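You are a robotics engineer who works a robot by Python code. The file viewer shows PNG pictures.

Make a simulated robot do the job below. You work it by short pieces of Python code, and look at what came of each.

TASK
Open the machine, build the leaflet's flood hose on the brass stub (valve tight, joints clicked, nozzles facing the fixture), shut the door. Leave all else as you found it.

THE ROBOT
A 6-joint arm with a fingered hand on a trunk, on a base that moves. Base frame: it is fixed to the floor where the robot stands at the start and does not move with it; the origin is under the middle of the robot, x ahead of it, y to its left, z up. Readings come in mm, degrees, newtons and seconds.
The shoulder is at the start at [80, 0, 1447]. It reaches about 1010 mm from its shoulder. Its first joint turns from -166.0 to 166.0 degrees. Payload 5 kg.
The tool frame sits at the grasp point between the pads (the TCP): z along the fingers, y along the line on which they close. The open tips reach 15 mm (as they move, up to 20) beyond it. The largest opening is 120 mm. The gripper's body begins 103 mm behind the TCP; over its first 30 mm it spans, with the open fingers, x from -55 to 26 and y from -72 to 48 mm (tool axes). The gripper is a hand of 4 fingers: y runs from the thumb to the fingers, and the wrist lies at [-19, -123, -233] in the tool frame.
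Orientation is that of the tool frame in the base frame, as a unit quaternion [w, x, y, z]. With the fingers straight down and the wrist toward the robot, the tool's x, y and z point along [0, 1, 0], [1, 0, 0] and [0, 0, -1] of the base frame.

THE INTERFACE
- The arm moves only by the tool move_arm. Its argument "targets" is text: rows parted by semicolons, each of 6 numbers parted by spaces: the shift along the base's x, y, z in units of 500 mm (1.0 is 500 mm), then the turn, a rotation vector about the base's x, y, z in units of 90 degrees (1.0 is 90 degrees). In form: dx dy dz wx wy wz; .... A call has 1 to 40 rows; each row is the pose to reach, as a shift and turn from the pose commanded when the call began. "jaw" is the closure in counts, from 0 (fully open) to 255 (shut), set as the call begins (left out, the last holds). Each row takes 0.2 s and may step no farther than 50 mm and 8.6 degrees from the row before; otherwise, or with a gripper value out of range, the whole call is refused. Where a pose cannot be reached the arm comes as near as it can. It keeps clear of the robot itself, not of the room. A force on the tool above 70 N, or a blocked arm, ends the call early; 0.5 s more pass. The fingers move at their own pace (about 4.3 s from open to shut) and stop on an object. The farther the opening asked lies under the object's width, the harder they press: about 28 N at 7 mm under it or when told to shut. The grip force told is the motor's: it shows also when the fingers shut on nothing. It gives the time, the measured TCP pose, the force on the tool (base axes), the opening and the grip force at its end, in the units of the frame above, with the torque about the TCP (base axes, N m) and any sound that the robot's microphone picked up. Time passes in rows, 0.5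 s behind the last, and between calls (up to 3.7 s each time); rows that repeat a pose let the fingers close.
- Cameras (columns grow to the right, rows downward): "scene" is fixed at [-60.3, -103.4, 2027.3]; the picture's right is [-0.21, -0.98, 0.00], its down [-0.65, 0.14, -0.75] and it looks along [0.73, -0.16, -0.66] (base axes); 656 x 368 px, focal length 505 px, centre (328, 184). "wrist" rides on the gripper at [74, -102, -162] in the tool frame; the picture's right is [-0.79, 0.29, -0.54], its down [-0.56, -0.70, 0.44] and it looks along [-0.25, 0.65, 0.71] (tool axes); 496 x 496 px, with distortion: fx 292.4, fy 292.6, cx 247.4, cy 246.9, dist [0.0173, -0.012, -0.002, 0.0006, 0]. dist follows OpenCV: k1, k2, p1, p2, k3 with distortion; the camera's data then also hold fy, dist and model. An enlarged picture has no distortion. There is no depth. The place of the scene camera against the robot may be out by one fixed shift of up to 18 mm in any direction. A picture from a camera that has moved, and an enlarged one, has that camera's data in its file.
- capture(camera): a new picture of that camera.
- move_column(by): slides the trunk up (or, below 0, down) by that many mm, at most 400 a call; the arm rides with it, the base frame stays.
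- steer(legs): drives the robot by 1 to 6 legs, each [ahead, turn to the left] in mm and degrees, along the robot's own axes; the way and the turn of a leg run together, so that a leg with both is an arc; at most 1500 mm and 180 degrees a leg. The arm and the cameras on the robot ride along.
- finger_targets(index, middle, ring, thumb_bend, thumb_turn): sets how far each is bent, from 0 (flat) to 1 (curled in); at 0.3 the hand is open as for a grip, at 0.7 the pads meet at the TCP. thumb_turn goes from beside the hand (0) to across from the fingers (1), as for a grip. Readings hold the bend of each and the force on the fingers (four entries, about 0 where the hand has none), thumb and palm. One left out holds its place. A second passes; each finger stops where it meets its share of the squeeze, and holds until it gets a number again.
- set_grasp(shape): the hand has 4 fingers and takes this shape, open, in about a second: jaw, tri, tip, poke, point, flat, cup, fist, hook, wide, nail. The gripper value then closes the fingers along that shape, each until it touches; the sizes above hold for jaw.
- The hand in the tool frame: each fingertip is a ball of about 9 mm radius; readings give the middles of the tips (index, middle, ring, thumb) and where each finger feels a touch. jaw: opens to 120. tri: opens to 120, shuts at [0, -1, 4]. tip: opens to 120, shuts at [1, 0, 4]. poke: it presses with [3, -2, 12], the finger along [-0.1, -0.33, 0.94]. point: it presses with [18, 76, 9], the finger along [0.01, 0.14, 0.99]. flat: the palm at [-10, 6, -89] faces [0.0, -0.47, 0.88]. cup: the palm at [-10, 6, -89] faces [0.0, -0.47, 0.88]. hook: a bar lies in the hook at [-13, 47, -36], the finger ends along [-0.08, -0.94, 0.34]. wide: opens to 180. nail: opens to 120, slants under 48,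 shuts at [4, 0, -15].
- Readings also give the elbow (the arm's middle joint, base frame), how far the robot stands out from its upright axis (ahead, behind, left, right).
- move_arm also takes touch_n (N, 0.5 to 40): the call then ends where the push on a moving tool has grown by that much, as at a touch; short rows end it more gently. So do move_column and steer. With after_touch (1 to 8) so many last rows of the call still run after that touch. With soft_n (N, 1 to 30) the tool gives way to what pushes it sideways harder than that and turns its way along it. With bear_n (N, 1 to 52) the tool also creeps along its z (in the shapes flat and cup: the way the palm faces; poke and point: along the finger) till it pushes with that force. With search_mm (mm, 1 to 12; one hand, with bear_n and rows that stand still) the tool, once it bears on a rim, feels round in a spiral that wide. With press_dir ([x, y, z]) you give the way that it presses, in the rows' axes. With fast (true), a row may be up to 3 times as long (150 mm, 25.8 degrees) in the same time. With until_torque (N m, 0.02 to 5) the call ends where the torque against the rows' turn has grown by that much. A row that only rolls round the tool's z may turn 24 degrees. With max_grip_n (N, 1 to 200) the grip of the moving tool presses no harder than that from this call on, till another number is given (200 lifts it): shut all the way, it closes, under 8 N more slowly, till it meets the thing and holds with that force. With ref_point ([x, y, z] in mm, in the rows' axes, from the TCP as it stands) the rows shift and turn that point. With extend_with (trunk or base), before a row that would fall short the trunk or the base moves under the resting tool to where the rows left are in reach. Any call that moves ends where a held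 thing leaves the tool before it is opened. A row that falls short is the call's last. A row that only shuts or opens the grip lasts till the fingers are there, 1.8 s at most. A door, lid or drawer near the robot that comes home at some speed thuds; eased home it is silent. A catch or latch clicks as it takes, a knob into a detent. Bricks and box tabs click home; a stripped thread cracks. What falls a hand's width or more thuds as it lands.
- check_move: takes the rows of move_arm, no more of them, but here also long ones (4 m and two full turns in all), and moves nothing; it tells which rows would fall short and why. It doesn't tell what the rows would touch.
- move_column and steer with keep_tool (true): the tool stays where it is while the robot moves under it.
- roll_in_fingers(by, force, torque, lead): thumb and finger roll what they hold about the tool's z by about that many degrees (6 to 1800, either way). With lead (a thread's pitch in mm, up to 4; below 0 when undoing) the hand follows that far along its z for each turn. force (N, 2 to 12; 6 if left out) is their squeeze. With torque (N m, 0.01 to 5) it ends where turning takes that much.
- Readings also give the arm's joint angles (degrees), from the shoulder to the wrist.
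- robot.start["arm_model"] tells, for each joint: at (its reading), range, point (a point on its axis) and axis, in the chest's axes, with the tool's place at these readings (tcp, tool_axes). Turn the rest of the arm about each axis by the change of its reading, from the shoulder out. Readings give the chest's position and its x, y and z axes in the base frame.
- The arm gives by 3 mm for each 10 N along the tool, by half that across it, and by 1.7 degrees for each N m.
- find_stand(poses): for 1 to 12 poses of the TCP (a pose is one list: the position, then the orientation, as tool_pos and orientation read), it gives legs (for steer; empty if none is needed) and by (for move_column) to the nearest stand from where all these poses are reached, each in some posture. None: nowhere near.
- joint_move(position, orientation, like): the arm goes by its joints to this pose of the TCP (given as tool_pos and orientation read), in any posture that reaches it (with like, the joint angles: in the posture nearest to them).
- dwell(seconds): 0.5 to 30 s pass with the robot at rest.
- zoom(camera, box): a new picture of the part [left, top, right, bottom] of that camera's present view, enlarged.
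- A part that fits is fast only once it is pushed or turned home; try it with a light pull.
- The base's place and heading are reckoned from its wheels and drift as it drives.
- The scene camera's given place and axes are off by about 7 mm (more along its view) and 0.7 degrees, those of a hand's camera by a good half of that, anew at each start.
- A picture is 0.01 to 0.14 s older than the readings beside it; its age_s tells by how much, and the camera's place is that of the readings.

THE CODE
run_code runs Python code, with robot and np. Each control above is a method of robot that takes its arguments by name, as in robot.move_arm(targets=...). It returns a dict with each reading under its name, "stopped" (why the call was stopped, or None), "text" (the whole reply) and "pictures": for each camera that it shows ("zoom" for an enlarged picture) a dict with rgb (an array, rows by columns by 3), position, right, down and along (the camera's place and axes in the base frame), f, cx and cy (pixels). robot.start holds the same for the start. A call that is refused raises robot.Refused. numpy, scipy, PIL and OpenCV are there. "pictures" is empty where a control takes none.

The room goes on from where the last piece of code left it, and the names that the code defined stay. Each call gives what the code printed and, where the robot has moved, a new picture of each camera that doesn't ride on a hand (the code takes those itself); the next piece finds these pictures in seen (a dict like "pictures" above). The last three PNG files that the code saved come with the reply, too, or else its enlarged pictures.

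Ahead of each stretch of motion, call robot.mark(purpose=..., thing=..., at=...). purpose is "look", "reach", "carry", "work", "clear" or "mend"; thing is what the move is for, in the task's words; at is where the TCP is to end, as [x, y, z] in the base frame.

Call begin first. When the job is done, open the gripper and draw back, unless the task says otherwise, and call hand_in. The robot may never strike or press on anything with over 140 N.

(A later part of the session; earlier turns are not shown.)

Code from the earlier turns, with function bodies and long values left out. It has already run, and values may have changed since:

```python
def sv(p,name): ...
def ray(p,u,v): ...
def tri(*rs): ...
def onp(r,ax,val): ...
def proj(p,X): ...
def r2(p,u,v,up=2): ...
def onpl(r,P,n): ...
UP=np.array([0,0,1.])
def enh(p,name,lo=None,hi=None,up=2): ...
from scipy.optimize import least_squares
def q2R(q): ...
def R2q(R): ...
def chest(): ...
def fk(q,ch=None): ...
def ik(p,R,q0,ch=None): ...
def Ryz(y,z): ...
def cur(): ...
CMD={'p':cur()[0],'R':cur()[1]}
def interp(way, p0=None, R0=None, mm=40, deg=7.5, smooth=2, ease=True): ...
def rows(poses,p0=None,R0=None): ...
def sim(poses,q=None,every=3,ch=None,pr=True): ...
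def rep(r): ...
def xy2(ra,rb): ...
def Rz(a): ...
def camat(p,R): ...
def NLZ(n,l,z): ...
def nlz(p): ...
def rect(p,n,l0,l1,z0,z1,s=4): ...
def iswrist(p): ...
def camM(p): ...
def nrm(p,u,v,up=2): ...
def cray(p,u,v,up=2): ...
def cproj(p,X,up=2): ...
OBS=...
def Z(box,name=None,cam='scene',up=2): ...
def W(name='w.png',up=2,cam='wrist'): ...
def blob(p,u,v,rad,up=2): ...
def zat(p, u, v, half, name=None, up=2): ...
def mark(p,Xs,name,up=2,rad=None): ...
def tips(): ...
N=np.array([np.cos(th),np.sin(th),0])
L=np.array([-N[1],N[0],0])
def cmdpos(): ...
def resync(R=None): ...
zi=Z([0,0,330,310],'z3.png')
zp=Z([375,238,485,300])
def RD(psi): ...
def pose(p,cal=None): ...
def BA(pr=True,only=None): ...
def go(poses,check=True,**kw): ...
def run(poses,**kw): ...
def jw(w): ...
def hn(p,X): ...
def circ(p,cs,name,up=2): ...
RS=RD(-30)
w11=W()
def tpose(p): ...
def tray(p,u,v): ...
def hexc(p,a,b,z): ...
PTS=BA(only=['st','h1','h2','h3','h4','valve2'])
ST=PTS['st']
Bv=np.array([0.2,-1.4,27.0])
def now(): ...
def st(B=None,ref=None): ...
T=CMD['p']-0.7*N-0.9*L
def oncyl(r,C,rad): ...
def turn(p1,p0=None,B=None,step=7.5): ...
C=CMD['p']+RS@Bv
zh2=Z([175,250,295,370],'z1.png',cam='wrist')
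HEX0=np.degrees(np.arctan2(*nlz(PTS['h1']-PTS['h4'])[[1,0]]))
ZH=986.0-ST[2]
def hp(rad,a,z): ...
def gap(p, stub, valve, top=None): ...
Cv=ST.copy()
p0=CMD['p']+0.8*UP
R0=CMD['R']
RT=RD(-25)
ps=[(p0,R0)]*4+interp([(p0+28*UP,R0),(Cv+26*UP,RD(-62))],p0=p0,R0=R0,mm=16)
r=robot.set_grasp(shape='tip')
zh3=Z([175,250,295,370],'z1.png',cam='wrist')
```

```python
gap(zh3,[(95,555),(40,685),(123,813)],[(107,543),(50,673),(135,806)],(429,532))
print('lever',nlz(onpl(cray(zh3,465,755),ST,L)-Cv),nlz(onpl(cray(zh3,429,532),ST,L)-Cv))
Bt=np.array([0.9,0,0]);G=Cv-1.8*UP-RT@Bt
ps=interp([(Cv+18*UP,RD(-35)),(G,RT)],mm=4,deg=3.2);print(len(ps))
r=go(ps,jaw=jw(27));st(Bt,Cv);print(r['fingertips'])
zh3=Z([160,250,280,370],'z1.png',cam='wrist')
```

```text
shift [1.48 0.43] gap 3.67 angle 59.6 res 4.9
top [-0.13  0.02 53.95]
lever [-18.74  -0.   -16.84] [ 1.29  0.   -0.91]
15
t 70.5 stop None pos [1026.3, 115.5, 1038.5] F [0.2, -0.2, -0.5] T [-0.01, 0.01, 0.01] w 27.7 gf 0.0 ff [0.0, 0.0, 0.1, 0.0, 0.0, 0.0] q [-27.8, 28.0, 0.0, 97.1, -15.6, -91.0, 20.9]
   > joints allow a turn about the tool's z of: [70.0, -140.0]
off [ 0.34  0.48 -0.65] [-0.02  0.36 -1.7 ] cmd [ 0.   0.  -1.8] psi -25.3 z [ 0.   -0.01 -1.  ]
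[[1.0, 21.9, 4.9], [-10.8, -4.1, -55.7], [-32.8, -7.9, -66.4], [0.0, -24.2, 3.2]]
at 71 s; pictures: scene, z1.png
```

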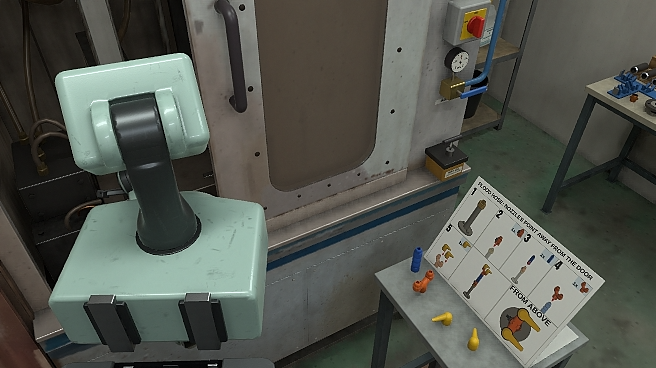

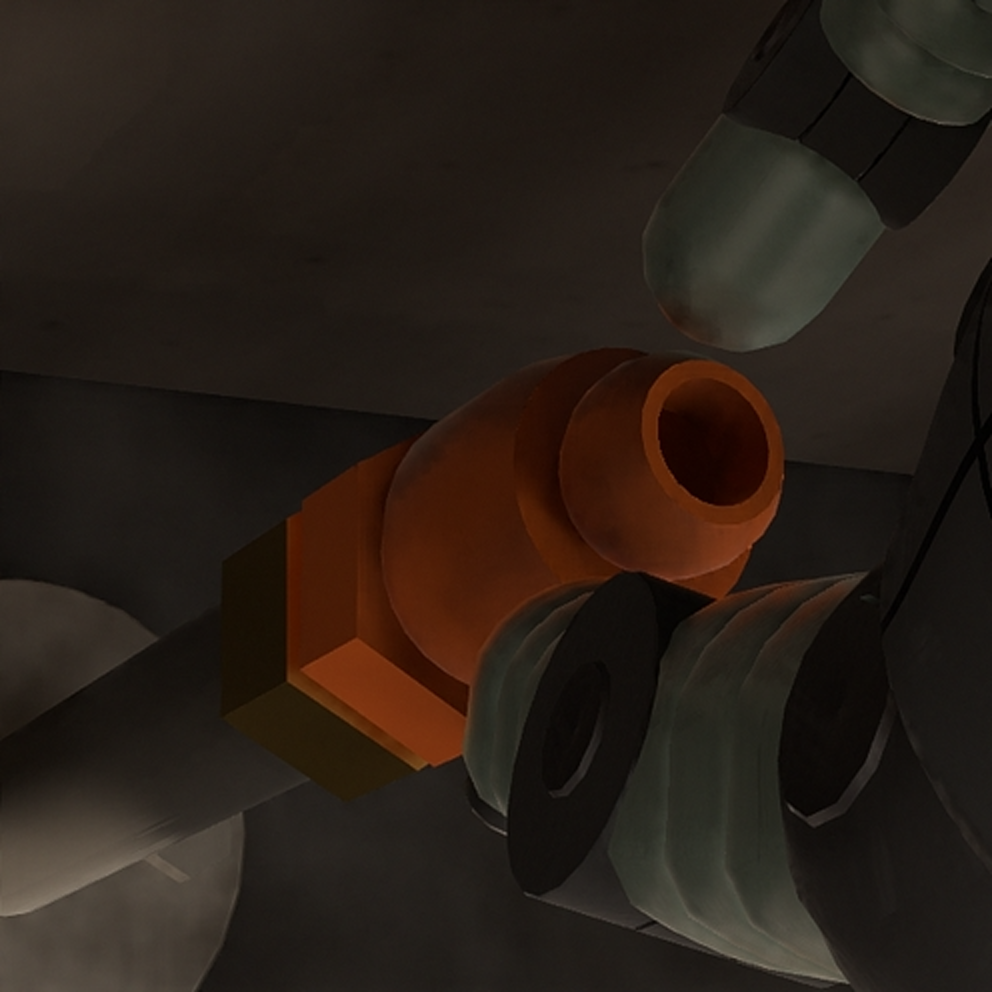

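```python
gap(zh3,[(286,518),(287,682),(417,770)],[(303,500),(301,669),(434,766)],(713,441))
r=robot.roll_in_fingers(by=360,lead=1.5);rep(r);resync();st(Bt,Cv);print(r['fingertips'])
zh4=Z([160,250,280,370],'z1.png',cam='wrist')
```

```text
shift [-0.11  0.54] gap 4.32 angle 58.9 res 1.3
top [-0.08 -0.04 54.12]
t 91.4 stop None pos [1028.7, 114.8, 1038.6] F [0.7, 0.0, 0.4] T [0.04, -0.02, 0.02] w 17.8 gf 0.0 ff [0.0, 0.0, 0.0, 0.1, 0.1, 0.0] q [-27.8, 27.9, 0.0, 97.0, -15.6, -90.9, 21.0]
   > mean force: [1.24, 0.03, 0.63]
   > fingers rolled: 359.0
   > strokes: 9
off [-0.31 -0.47 -2.29] [ 2.08 -1.   -1.61] cmd [ 0.07 -0.37 -3.05] psi -25.4 z [ 0. -0. -1.]
[[6.3, 18.7, 5.4], [-10.3, -3.2, -59.1], [-32.7, -6.4, -69.8], [-4.6, -19.6, 3.1]]
at 91 s; pictures: scene, z1.png
```

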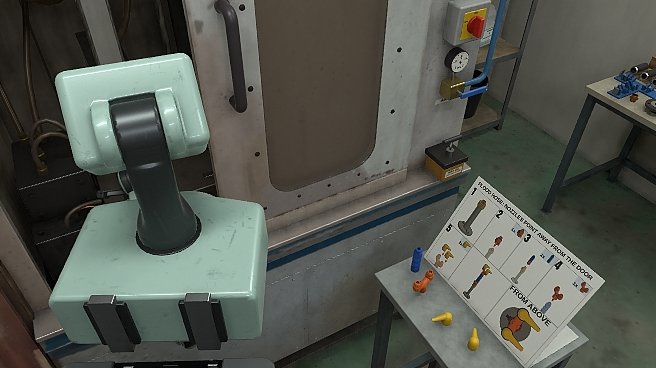

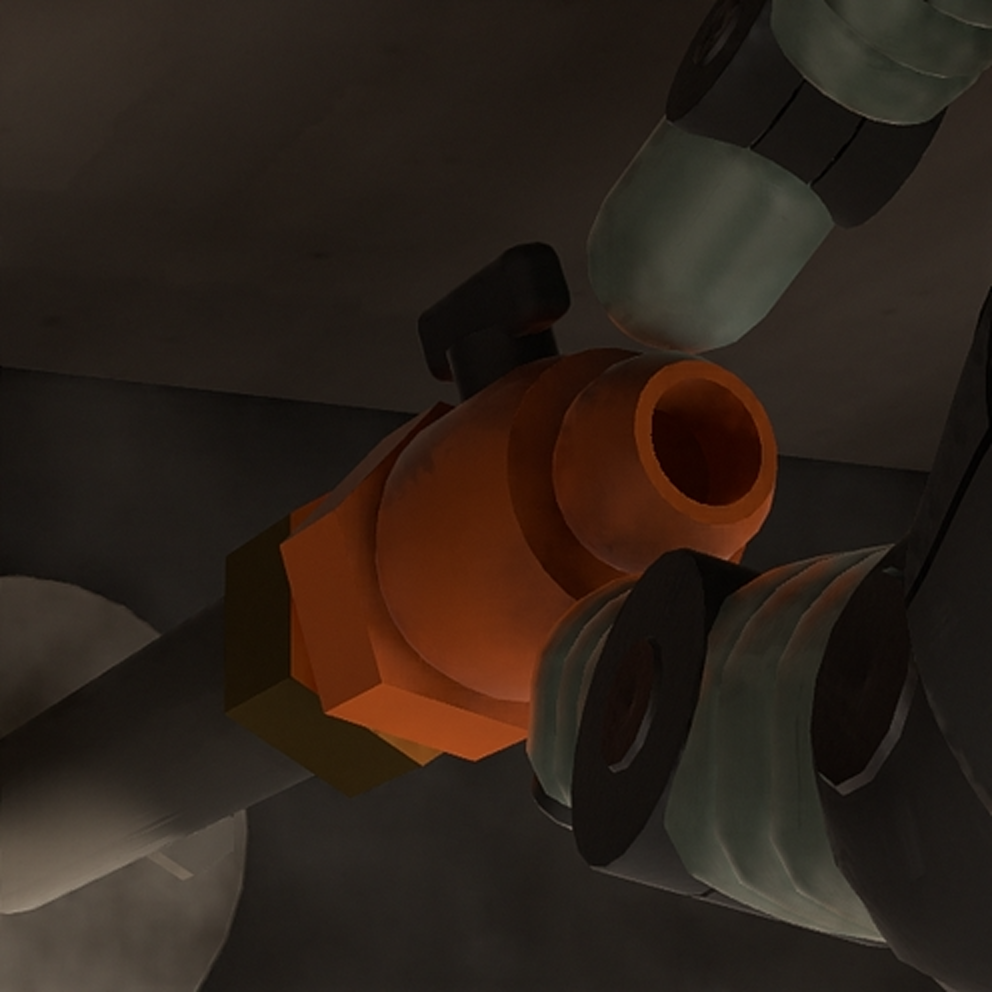

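```python
gap(zh4,[(290,512),(291,677),(423,766)],[(280,547),(325,713),(475,762)],(707,441))
print(nlz(onp(cray(zh4,540,283),2,Cv[2]-20)-Cv))
```

```text
shift [-0.69 -0.05] gap 2.12 angle 16.5 res 1.3
top [-0.08 -0.05 52.12]
[ 19.18   4.44 -20.  ]
at 91 s; pictures: none, as the robot has not moved
```

```python
r=robot.roll_in_fingers(by=400,lead=2.0);rep(r);resync();st(Bt,Cv);print(r['fingertips'])
zh5=Z([160,250,280,370],'z1.png',cam='wrist')
```

```text
t 111.9 stop it turns too hard, or the strokes slip, at about 0.13 N m pos [1027.5, 115.0, 1034.9] F [-0.9, -1.6, 0.2] T [0.01, -0.02, -0.03] w 23.9 gf 0.0 ff [0.1, 0.0, 0.1, 0.1, 0.1, 0.0] q [-27.7, 27.8, 0.0, 96.9, -15.2, -90.6, 20.8]
   > mean force: [0.14, 0.03, -0.16]
   > fingers rolled: 384.0
   > strokes: 9
   > stopped: it turns too hard, or the strokes slip, at about 0.13 N m
off [-0.58 -0.11 -3.12] [ 0.98 -0.46 -5.3 ] cmd [ 0.37 -0.18 -5.28] psi -25.0 z [-0. -0. -1.]
[[5.5, 21.0, 4.5], [-11.4, -3.7, -60.4], [-32.7, -8.0, -70.1], [-2.9, -20.7, 3.7]]
at 112 s; pictures: scene, z1.png
```

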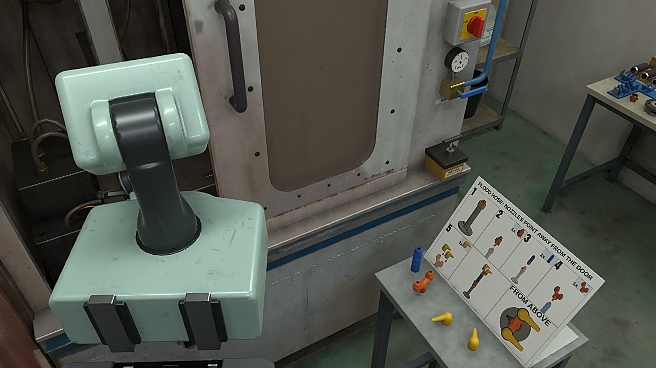

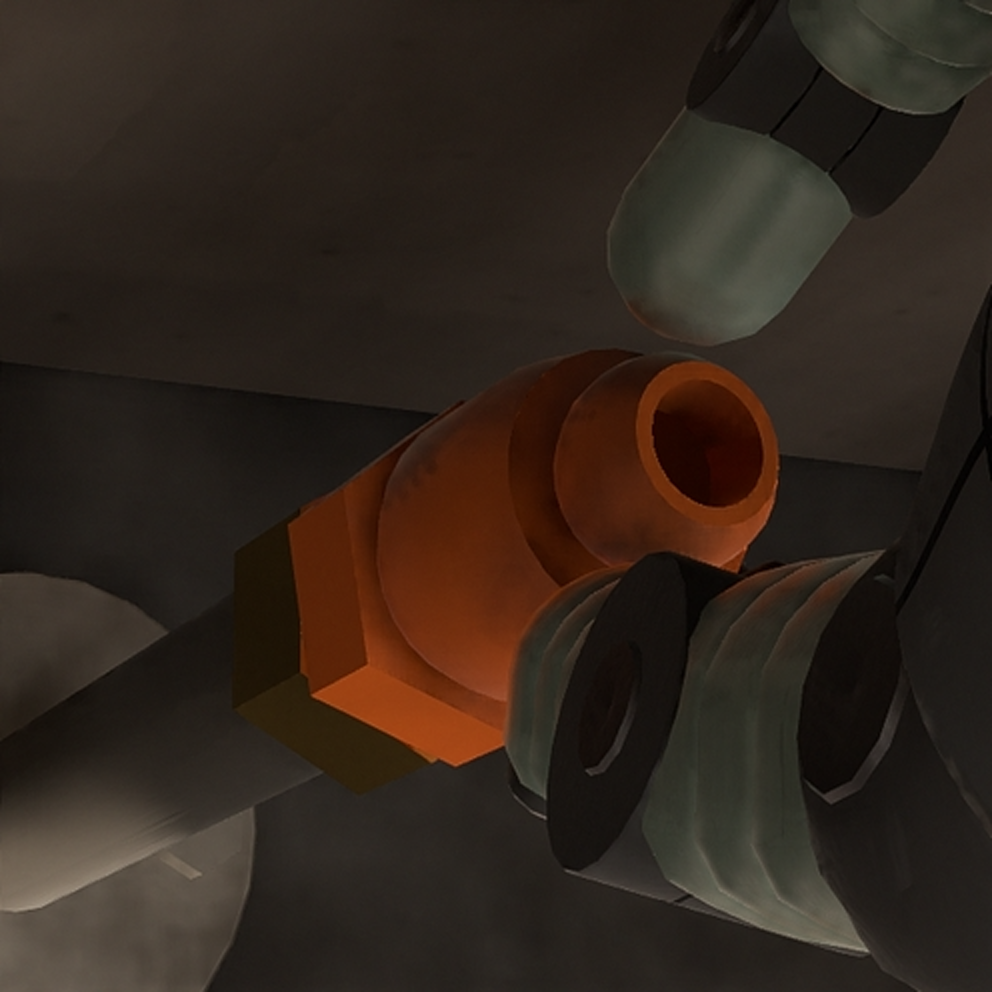

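```python
gap(zh5,[(299,509),(301,673),(432,763)],[(287,523),(311,694),(456,767)],(708,443))
Cv[2]=986+50.0
RT=RD(-48);G=Cv-23*UP-RT@Bt
r=go(interp([(Cv-2*UP,RD(-42)),(G,RT)],mm=7,deg=6),jaw=jw(38))
r=go([(G,RT)]*5,jaw=255);st(Bt,Cv);print(r['fingertips'])
zh5=Z([160,250,280,370],'z1.png',cam='wrist')
```

```text
shift [-0.9  -0.21] gap 0.54 angle 8.3 res 1.4
top [-0.05 -0.03 50.68]
t 113.7 stop None pos [1026.1, 115.6, 1013.7] F [0.6, -0.3, 0.1] T [-0.03, 0.01, 0.01] w 37.6 gf 0.0 ff [0.1, 0.1, 0.0, 0.0, 0.0, 0.0] q [-32.3, 29.5, 0.0, 89.8, -29.1, -94.4, 44.5]
   > joints allow a turn about the tool's z of: [50.0, -160.0]
t 116.2 stop None pos [1026.3, 115.3, 1013.6] F [-0.1, -0.7, -1.0] T [-0.04, -0.05, -0.01] w 20.2 gf 28.0 ff [26.9, 0.0, 0.1, 0.0, 26.3, 0.0] q [-32.4, 29.4, 0.0, 89.9, -29.2, -94.3, 44.5]
   > mean force: [0.43, -0.48, 0.02]
   > touch: [[2.3, 14.3, 5.0], -, -, [0.2, -11.1, 3.4]]
   > joints allow a turn about the tool's z of: [50.0, -160.0]
off [  0.82  -0.4  -21.87] [  0.21  -0.05 -22.4 ] cmd [  0.   0. -23.] psi -48.0 z [ 0.01 -0.01 -1.  ]
[[1.2, 20.0, 4.9], [-10.9, -3.9, -69.0], [-32.4, -5.5, -77.3], [0.2, -17.6, 3.1]]
at 116 s; pictures: scene, z1.png
```

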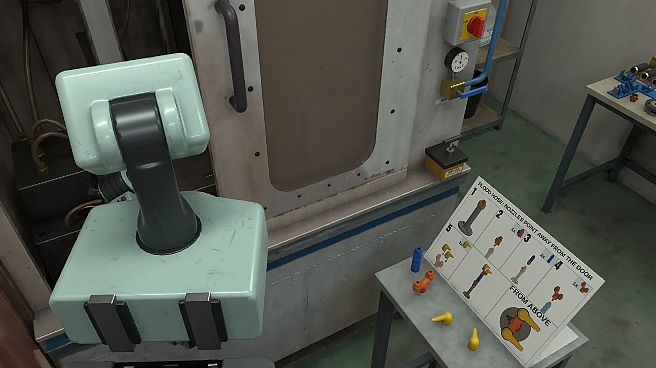

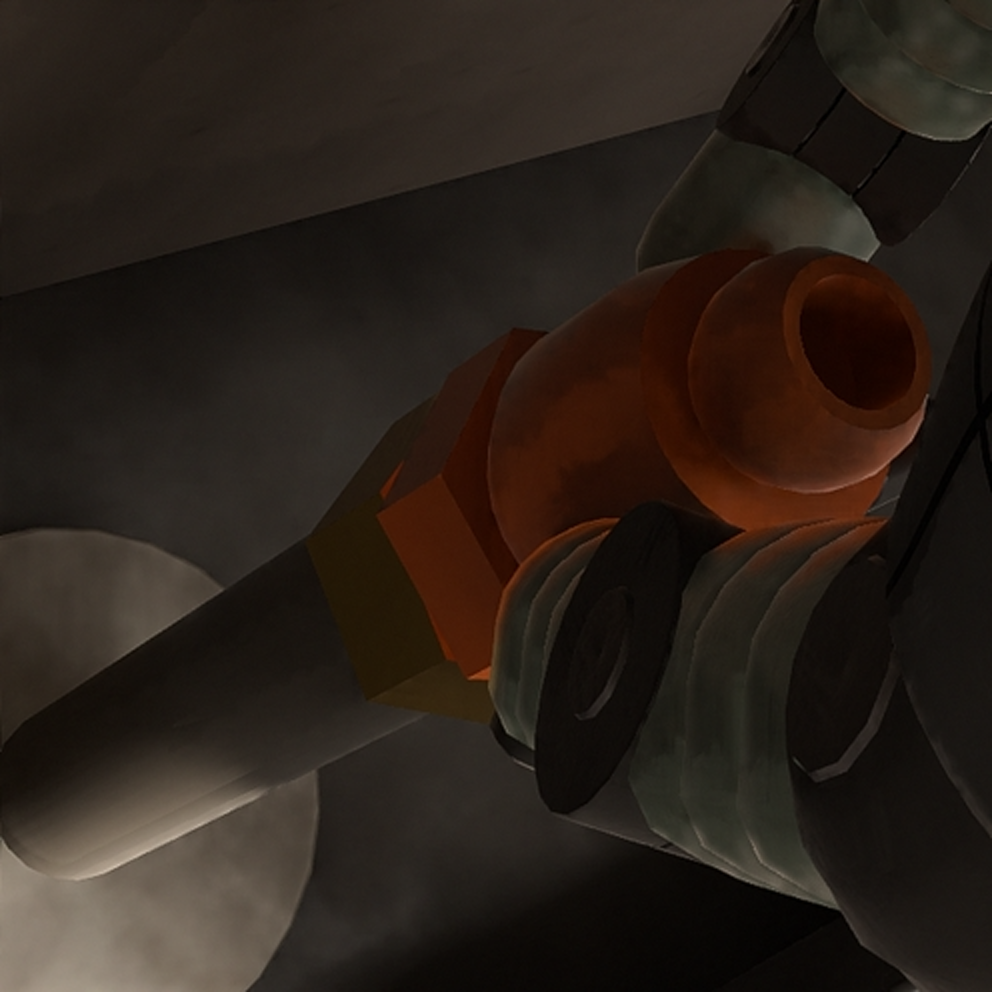

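```python
for a in (128,188,248): print(a,cproj(zh5,hp(21,a,ZH+31)))
r=go(turn(-93,B=Bt,step=2.5),until_torque=0.4);st(Bt,Cv);print(r['fingertips'])
zh6=Z([160,250,280,370],'z1.png',cam='wrist')
```

```text
128 [636.41 656.33]
188 [859.41 667.48]
248 [931.43 458.67]
t 120.6 stop stopped in row 14: the torque grew by the amount asked; the commanded pose is now the measured one pos [1027.9, 115.9, 1014.1] F [0.7, -0.1, 0.0] T [0.02, -0.03, 0.34] w 18.6 gf 28.4 ff [27.7, 0.0, 0.0, 0.0, 27.0, 0.1] q [-35.5, 37.8, 0.0, 74.9, -39.1, -106.4, 73.8]
   > touch: [[0.8, 15.0, 4.9], -, -, [-1.7, -12.3, 3.0]]
   > joints allow a turn about the tool's z of: [20.0, -190.0]
   > stopped in row 14: the torque grew by the amount asked; the commanded pose is now the measured one
off [  0.28  -0.4  -20.91] [  2.13  -0.36 -21.9 ] cmd [  1.09   0.38 -21.48] psi -78.9 z [ 0.   -0.01 -1.  ]
[[2.1, 21.0, 5.5], [-11.3, -1.3, -68.9], [-33.0, -5.3, -78.1], [-1.6, -18.4, 3.6]]
at 121 s; pictures: scene, z1.png
```

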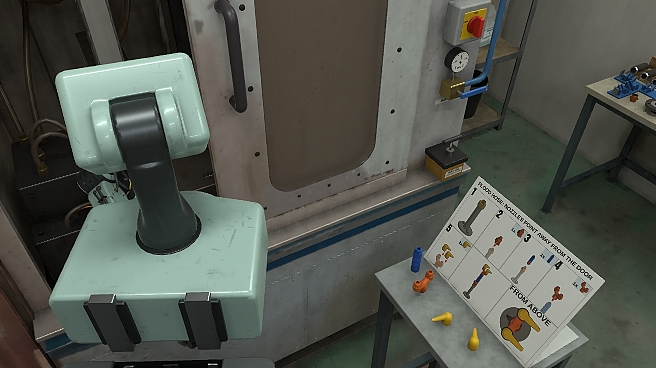

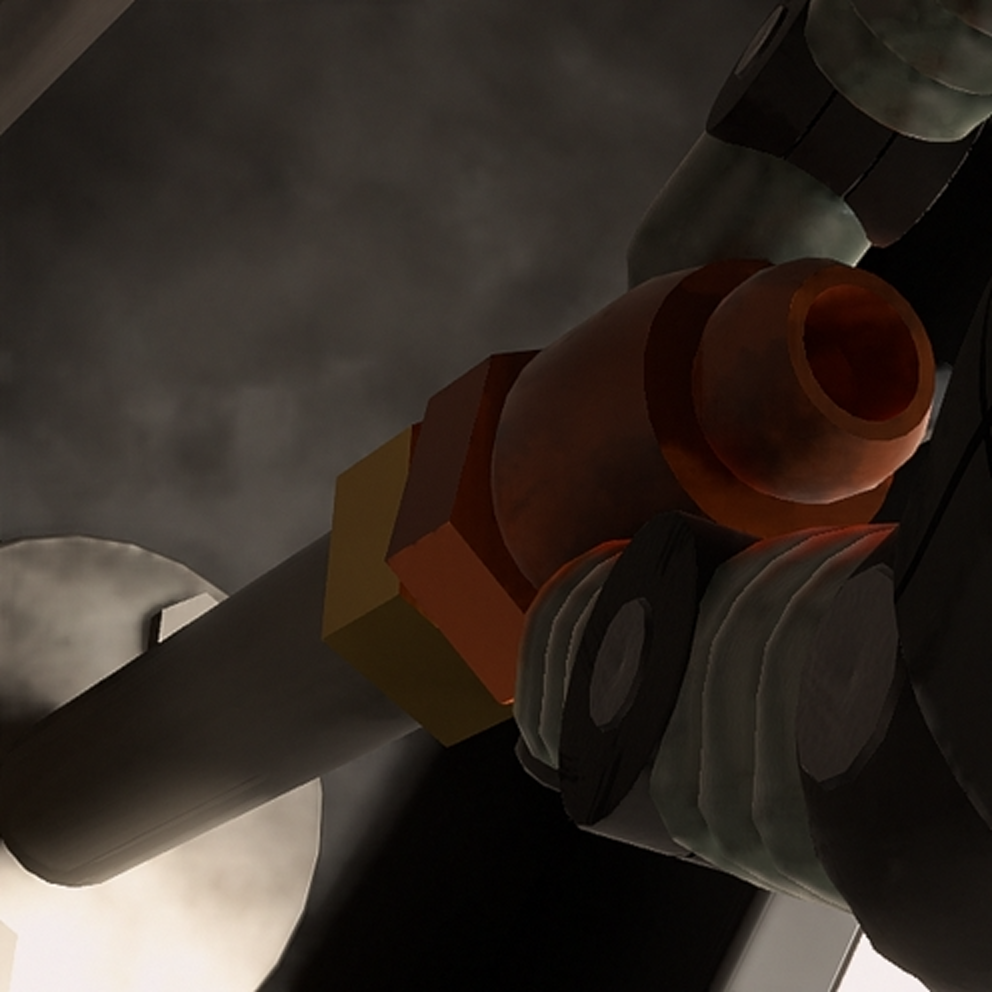

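```python
gap(zh6,[(412,425),(400,595)],[(427,400),(387,560),(501,706)],(861,352))
C=CMD['p']+CMD['R']@Bt
r=go(turn(-89,C,B=Bt,step=1.25),until_torque=0.22);st(Bt,Cv);print(r['fingertips'])
zh7=Z([160,250,280,370],'z1.png',cam='wrist')
```

```text
shift [ 0.04 -0.59] gap 0.11 angle 49.4 res 2.0
top [ 0.01 -0.01 50.1 ]
t 123.3 stop None pos [1033.4, 110.0, 1014.5] F [13.7, -12.9, -0.2] T [-0.04, 0.05, 0.04] w 7.2 gf 28.6 ff [31.5, 0.0, 0.0, 0.0, 4.3, 0.1] q [-35.3, 41.7, 0.0, 67.6, -39.8, -109.9, 84.2]
   > touch: [[3.9, 9.7, 1.4], -, -, [4.2, -6.1, -20.6]]
   > joints allow a turn about the tool's z of: [10.0, -200.0]
off [  3.73  -7.45 -21.22] [  5.73  -7.75 -21.5 ] cmd [  1.09   0.38 -21.48] psi -89.7 z [ 0.   -0.01 -1.  ]
[[1.5, 11.9, 3.9], [-11.3, -1.6, -69.6], [-33.0, -5.3, -78.1], [15.5, 11.9, -7.4]]
at 123 s; pictures: scene, z1.png
```

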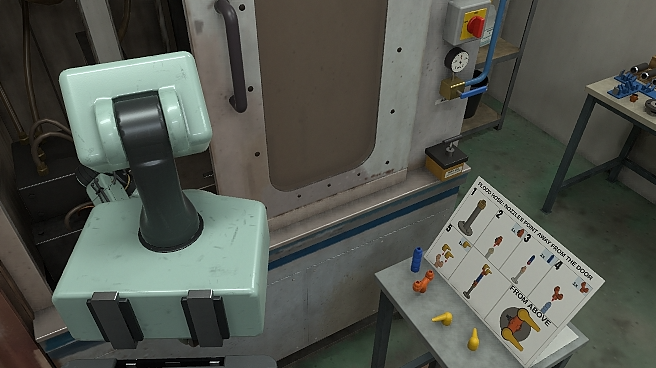

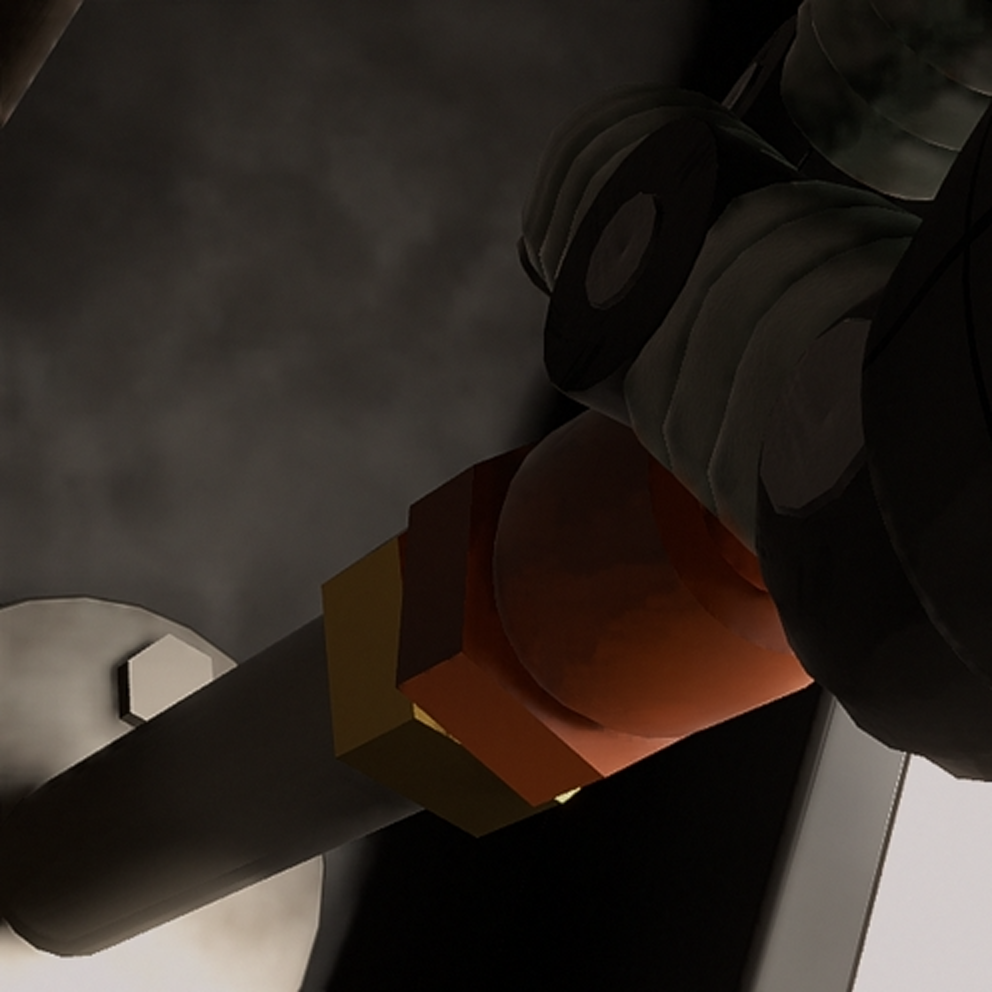

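```python
gap(zh7,[(399,538),(414,717),(566,803)],[(410,506),(397,686),(535,806)])
robot.mark(purpose='clear',thing='valve',at=(Cv+35*UP).tolist())
R0=CMD['R'];p0=CMD['p']+8*R0[:,0]
r=go([(CMD['p']+5*R0[:,0],R0)]+[(p0,R0)]*7,jaw=jw(56));st(Bt,Cv);print(r['fingertips'])
zh8=Z([160,250,280,370],'z1.png',cam='wrist')
```

```text
shift [ 0.4  -0.22] gap 0.27 angle 49.3 res 2.3
t 124.9 stop None pos [1034.6, 119.0, 1014.4] F [-0.2, 0.4, 0.5] T [0.03, 0.01, 0.0] w 58.3 gf 0.0 ff [0.0, 0.0, 0.1, 0.0, 0.0, 0.0] q [-35.6, 42.7, 0.0, 65.7, -39.2, -109.4, 84.9]
   > mean force: [0.22, 0.28, 0.33]
   > joints allow a turn about the tool's z of: [20.0, -190.0]
off [  8.63  -0.12 -21.16] [  9.45   0.53 -21.6 ] cmd [  9.09   0.52 -21.48] psi -89.5 z [ 0. -0. -1.]
[[0.1, 37.3, 5.2], [-11.0, -4.1, -56.0], [-32.8, -7.8, -65.6], [-0.4, -40.0, 3.4]]
at 125 s; pictures: scene, z1.png
```

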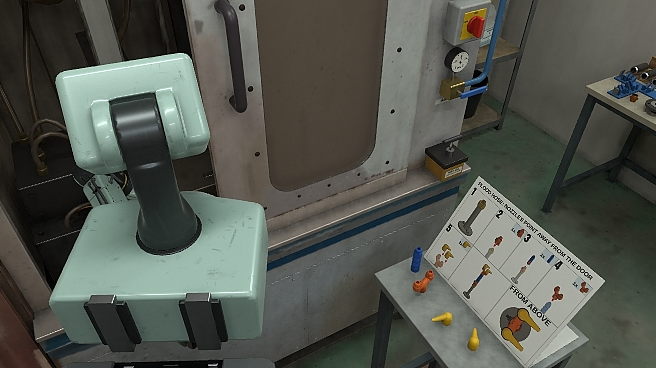

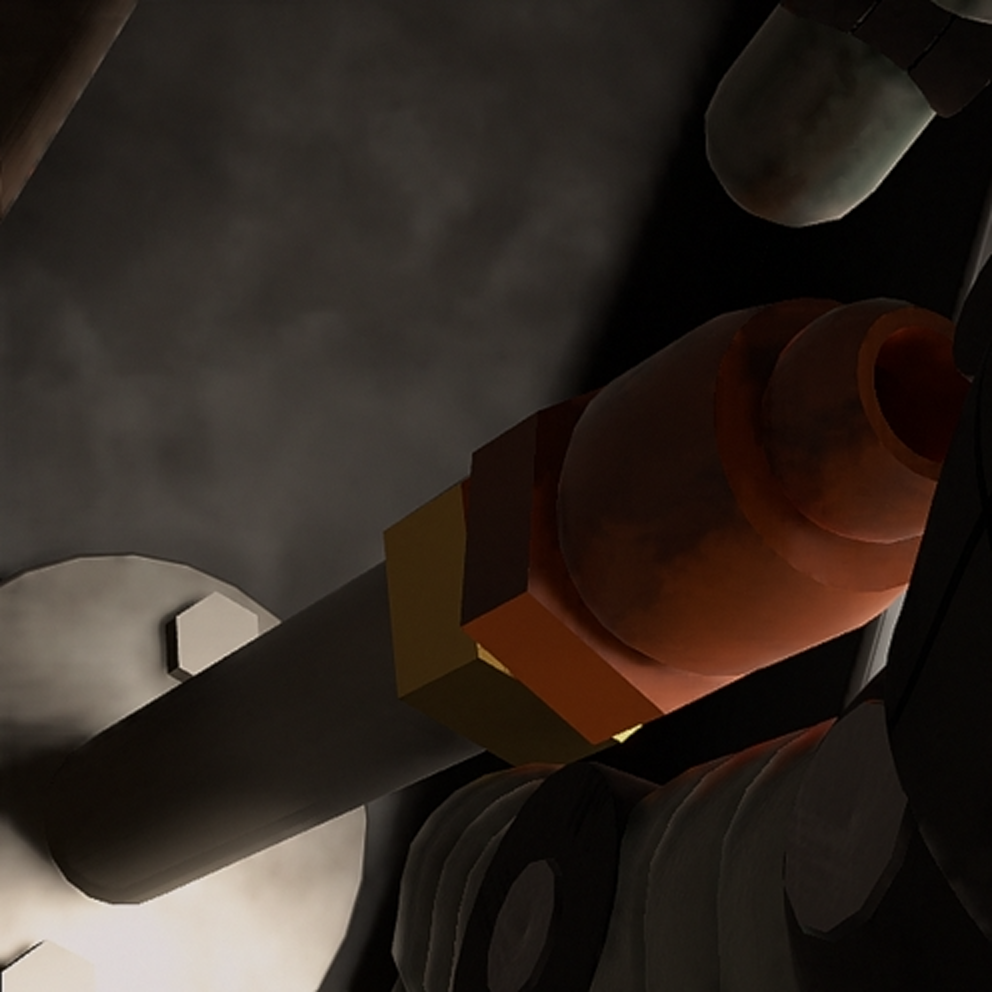

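```python
gap(zh8,[(462,483),(478,656),(622,743)],[(473,452),(461,627),(594,746)])
r=go(interp([(CMD['p']+38*UP,CMD['R']),(NLZ(985,-185,1080),RD(-70))],mm=25))
r=robot.set_grasp(shape='tri');rep(r)
zt=851.6
Bb=onp(cray(zp,481,368),2,zt);Btop=onpl(cray(zp,523,125),Bb,hn(zp,Bb));print(nlz(Bb),nlz(Btop))
RB=RD(-50)
robot.mark(purpose='reach',thing='blue hose',at=(Bb+34*UP).tolist())
ps=interp([(NLZ(840,-230,1080),RD(-52)),(NLZ(730,-430,1060),RB),(Btop+32*UP,RB)]);sim(ps,every=4)
r=go(ps,jaw=jw(42))
w14=W();zb1,_,_=zat(w14,*cproj(w14,Btop-35*UP),60,'z1.png');print(cproj(zb1,Btop),cproj(zb1,Bb))
```

```text
shift [ 1.86 -0.46] gap 0.34 angle 49.1 res 2.0
t 126.6 stop None pos [997.1, 106.1, 1079.3] F [0.3, -0.6, -0.2] T [-0.01, 0.02, -0.02] w 58.3 gf 0.0 ff [0.0, 0.1, 0.1, 0.0, 0.1, 0.0] q [-35.1, 34.9, 0.0, 92.1, -39.7, -112.7, 58.0]
   > joints allow a turn about the tool's z of: [0.0, -150.0]
t 127.5 stop None pos [997.1, 106.1, 1079.5] F [-0.2, -0.4, 0.2] T [-0.03, -0.01, -0.01] w 110.0 gf 0.0 ff [0.0, 0.1, 0.1, 0.0, 0.0, 0.1] q [-35.1, 35.0, 0.0, 92.0, -39.7, -112.7, 58.0]
[ 629.89 -800.66  851.6 ] [ 630.64 -799.9   942.43]
0 [ 975.   89. 1080.] q [ -34.   31.  100.  -40. -114.   53.] dq8 el [ 625.   58. 1120.] wr [ 882.  173. 1313.] 
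4 [ 871.   -5. 1077.] q [ -25.   14.  129.  -30. -114.   30.] dq5 el [ 532.   -8. 1061.] wr [ 759.   50. 1310.] 
8 [ 834. -152. 1064.] q [   0.    7.  136.  -15. -108.   15.] dq7 el [ 490.  -58. 1049.] wr [ 721. -100. 1297.] 
12 [ 825. -303. 1038.] q [ 24.  10. 126.   0. -99.  -1.] dq5 el [ 493. -103. 1054.] wr [ 712. -252. 1271.] 
16 [ 829. -454. 1004.] q [ 39.  20. 104.   9. -88. -13.] dq6 el [ 517. -174. 1078.] wr [ 716. -403. 1237.] 
20 [ 833. -586.  974.] q [ 47.  33.  77.  14. -76. -23.] dq6 el [ 539. -255. 1127.] wr [ 720. -535. 1207.] 
t 133.2 stop None pos [832.9, -586.4, 973.5] F [0.3, 0.3, 0.1] T [-0.01, 0.01, 0.03] w 42.9 gf 0.0 ff [0.0, 0.1, 0.1, 0.1, 0.0, 0.0] q [46.6, 33.1, 0.0, 76.5, 14.3, -75.4, -22.5]
   > joints allow a turn about the tool's z of: [110.0, -60.0]
[656.9  404.41] [295.86 616.8 ]
at 133 s; pictures: scene, w.png, z1.png
```

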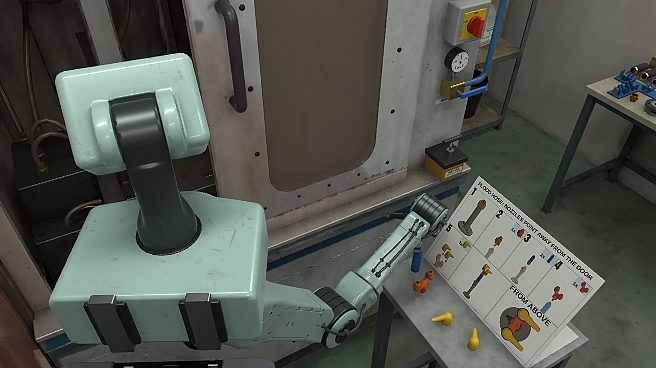

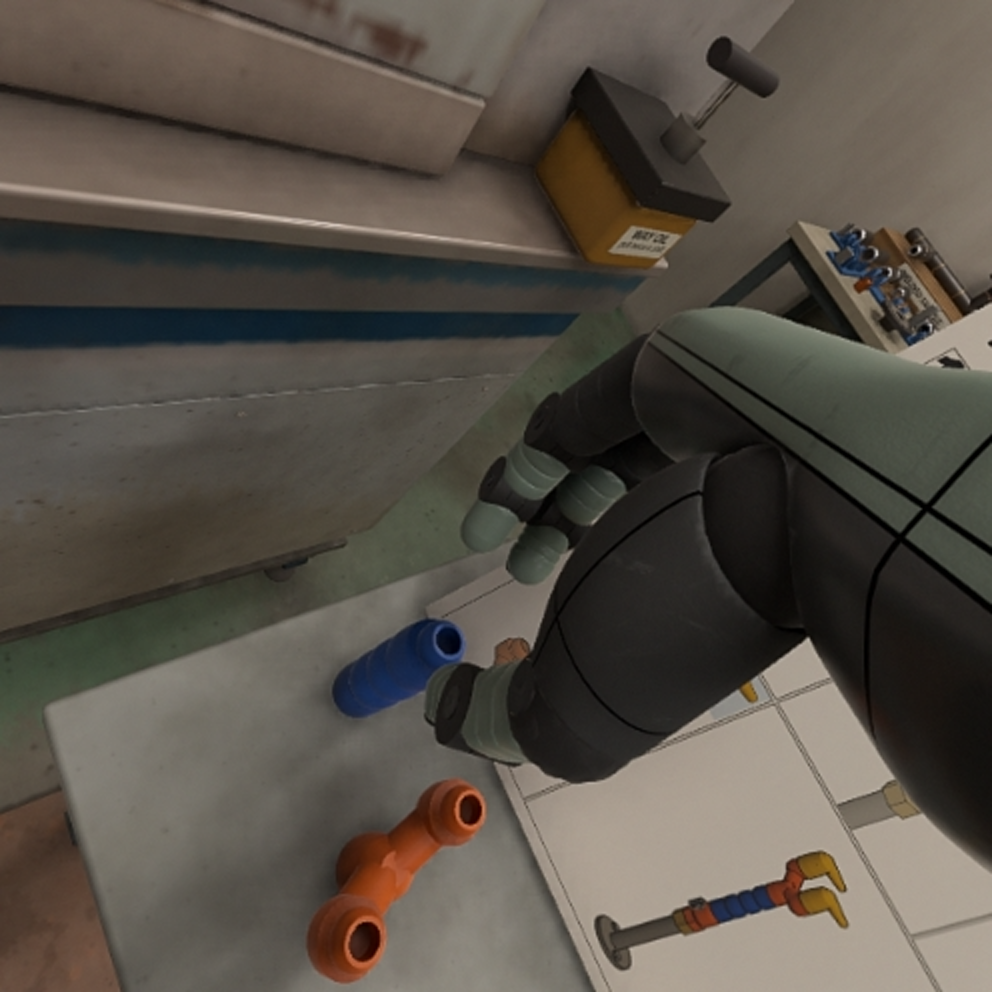

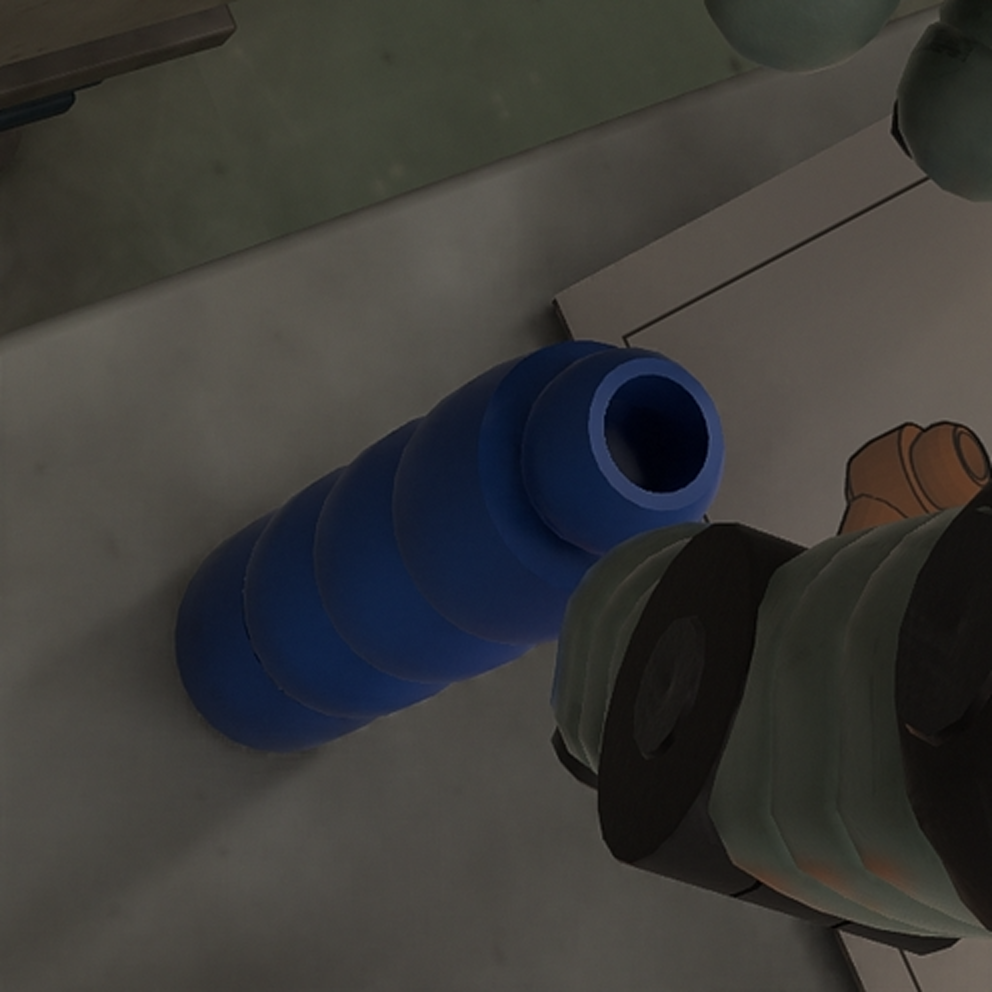

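```python
zy3,_,_=zat(w14,400,872,60,'z2.png')
OBS['bt']=[(zp,523,126),(zb1,657,434)];OBS['g0']=[(zp,615,222),(zb1,623,337)]
PTS=BA(only=['bt','g0','y1','y2','st']);Btop=PTS['bt'];print(cproj(zy3,PTS['y1']),cproj(zy3,PTS['y2']))
circ(zb1,[(Btop,5.3),(Btop-13*UP,12)]+[(Btop-k*UP,13.5) for k in (26,44,62,82)]+[(Btop-90*UP,12)],'z1.png')
circ(zp,[(Btop,5.3),(Btop-13*UP,12)]+[(Btop-k*UP,13.5) for k in (26,44,62,82)]+[(Btop-90*UP,12)],'z3.png')
```

```text
y1 [ 772.1 -602.7  907.8] [ 567.6 -798.3  907.8] [0.3, 0.6]
y2 [ 743.2 -554.9  907.8] [ 553.6 -744.2  907.8] [0.2, 0.4]
st [1026.5  115.9  996.5] [1016.8 -182.4  996.5] [0.2, 0.4, 0.2]
bt [ 829.6 -584.1  945.6] [ 628.  -796.9  945.6] [0.4, 0.2]
g0 [ 860.1 -630.9  864.5] [ 643.9 -850.5  864.5] [0.4, 0.2]
{'scene': array([12.99, -9.3 ,  5.8 ,  0.43,  0.29, -0.47]), 'wrist': array([ 0.02,  1.26,  1.4 , -0.31,  0.25,  0.39]), 'odo': array([-0.51, -0.04, -0.33])}
[783.7  221.87] [352.22 763.01]
at 133 s; pictures: z2.png, z1.png, z3.png
```

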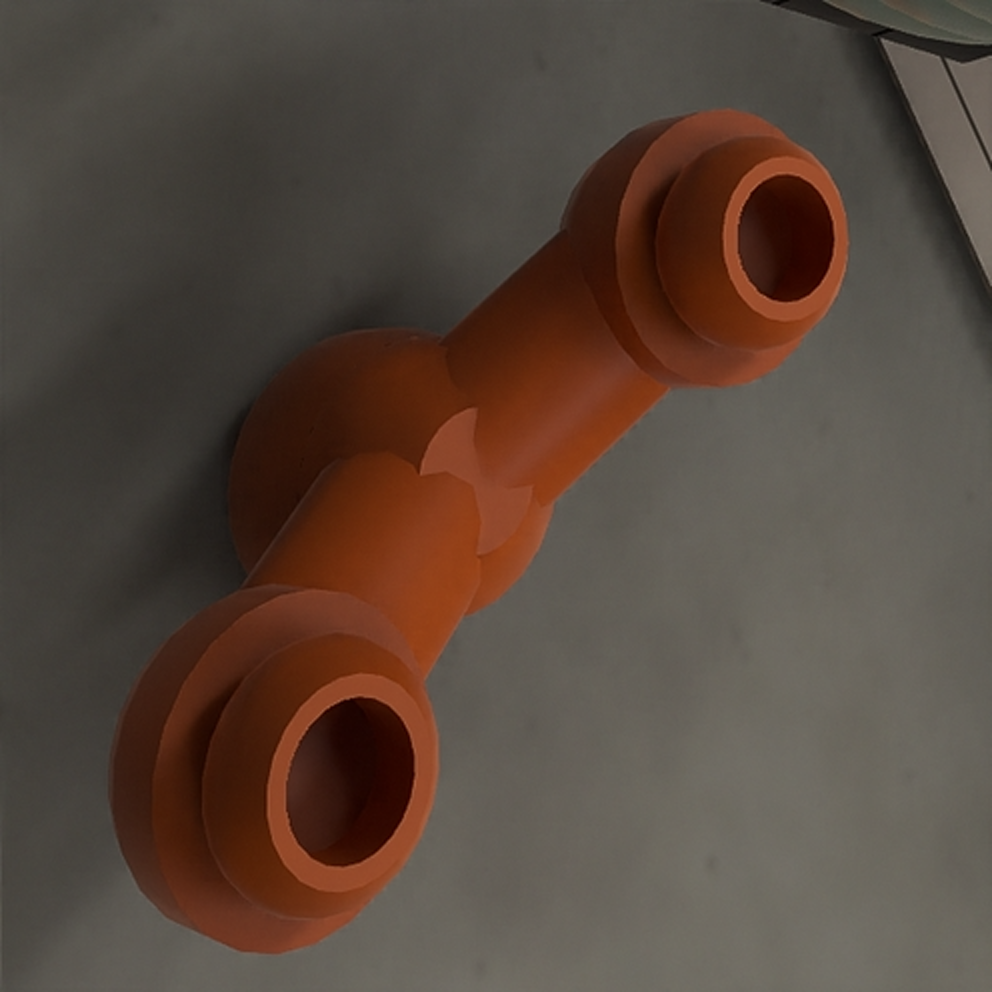

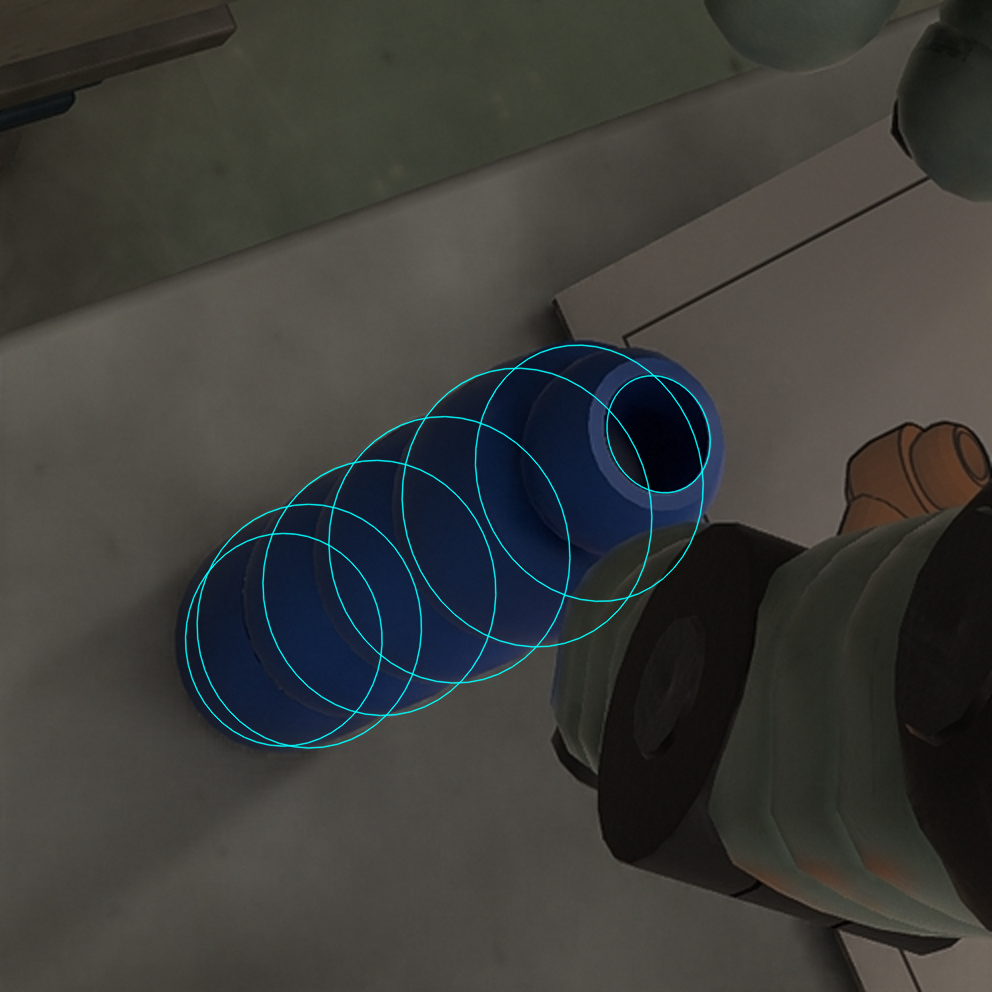

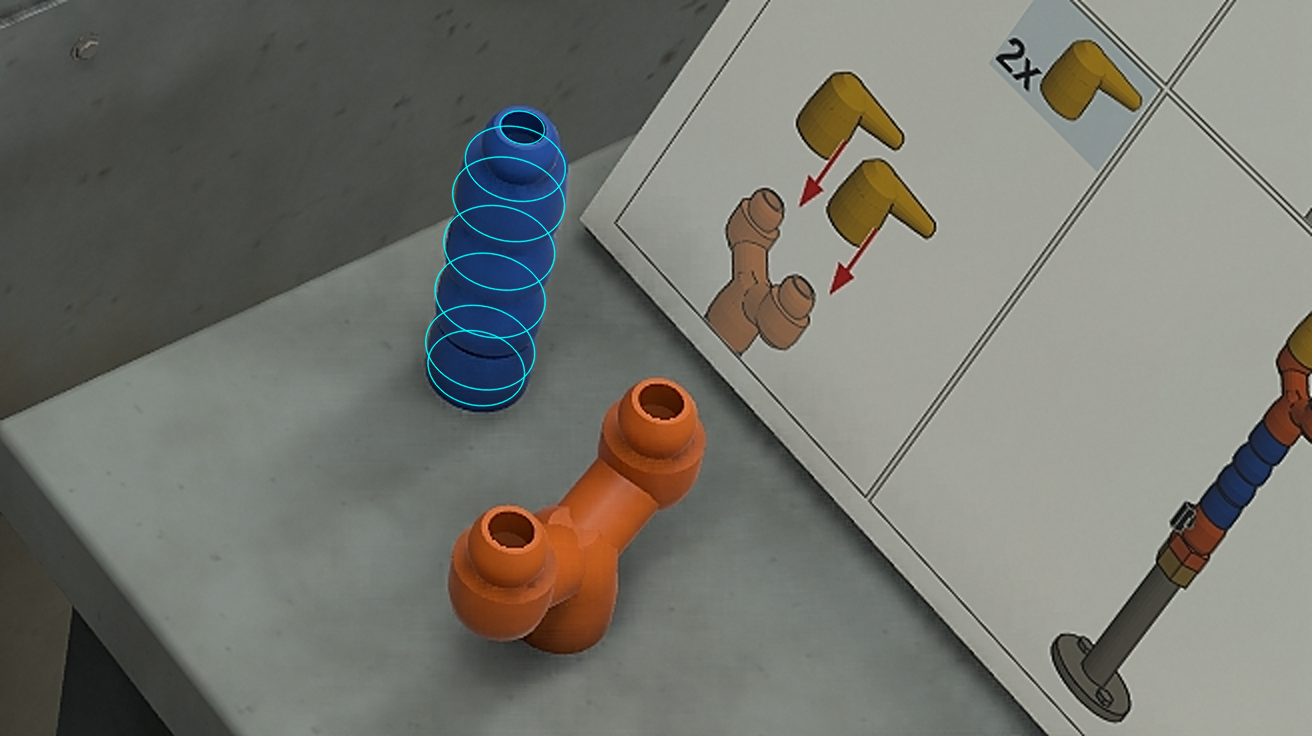

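```python
OBS['y1'].append((zy3,786,238));OBS['y2'].append((zy3,350,782));OBS['g1'].append((w14,526,799))
PTS=BA(only=['bt','g0','g1','y1','y2','st']);Btop=PTS['bt']
G=Btop-49*UP-RB@np.array([-0.3,-0.8,0])
r=go(interp([(G+62*UP,RB),(G,RB)],mm=18,smooth=0),jaw=jw(38));print(RB.T@(Btop-cur()[0]))
r=go([(G,RB)]*5,jaw=255);print(RB.T@(Btop-cur()[0]),r['fingertips'])
zh1=Z([170,235,310,375],'z2.png',cam='wrist');P_grasp=cur();print(cproj(zh1,Btop))
```

```text
y1 [ 771.  -602.2  909.1] [ 566.7 -797.4  909.1] [0.4, 0.7, 0.2]
y2 [ 742.5 -554.5  908.8] [ 553.  -743.6  908.8] [0.4, 0.4, 0.1]
g1 [ 765.  -660.8  864.3] [ 544.2 -851.9  864.3] [0.2, 0.6, 0.5]
st [1026.8  115.6  996.1] [1017.  -182.8  996.1] [0.3, 0.4, 0.2]
bt [ 829.8 -584.3  945.3] [ 628.1 -797.2  945.3] [0.4, 0.1]
g0 [ 860.2 -631.1  864.4] [ 643.8 -850.7  864.4] [0.3, 0.2]
{'scene': array([12.98, -9.9 ,  5.97,  0.38,  0.3 , -0.47]), 'wrist': array([-0.17,  0.93,  1.75, -0.38,  0.31,  0.37]), 'odo': array([ 0.09, -0.19, -0.32])}
t 135.3 stop None pos [832.5, -585.8, 895.1] F [-0.2, 0.7, -0.6] T [-0.04, -0.02, -0.02] w 37.2 gf 0.1 ff [0.0, 0.0, 0.0, 0.1, 0.1, 0.0] q [46.8, 31.1, 0.0, 66.6, 15.5, -63.9, -25.9]
   > joints allow a turn about the tool's z of: [100.0, -50.0]
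[ -0.29  -3.09 -50.23]
t 137.6 stop None pos [832.6, -585.7, 895.2] F [0.9, 0.6, -0.3] T [-0.03, 0.0, -0.01] w 16.9 gf 20.0 ff [8.0, 8.4, 0.1, 0.0, 17.1, 0.0] q [46.8, 31.1, 0.0, 66.6, 15.5, -63.9, -25.8]
   > mean force: [0.14, 0.0, 0.23]
   > touch: [[6.7, 11.3, 3.9], [-8.8, 13.5, 3.8], -, [-0.7, -10.6, 3.2]]
   > joints allow a turn about the tool's z of: [100.0, -50.0]
[ -0.43  -3.12 -50.13] [[10.7, 17.2, 4.4], [-12.2, 17.3, 5.1], [-32.4, -6.4, -75.4], [-0.4, -16.7, 3.2]]
[886.22 314.05]
at 138 s; pictures: scene, z2.png
```

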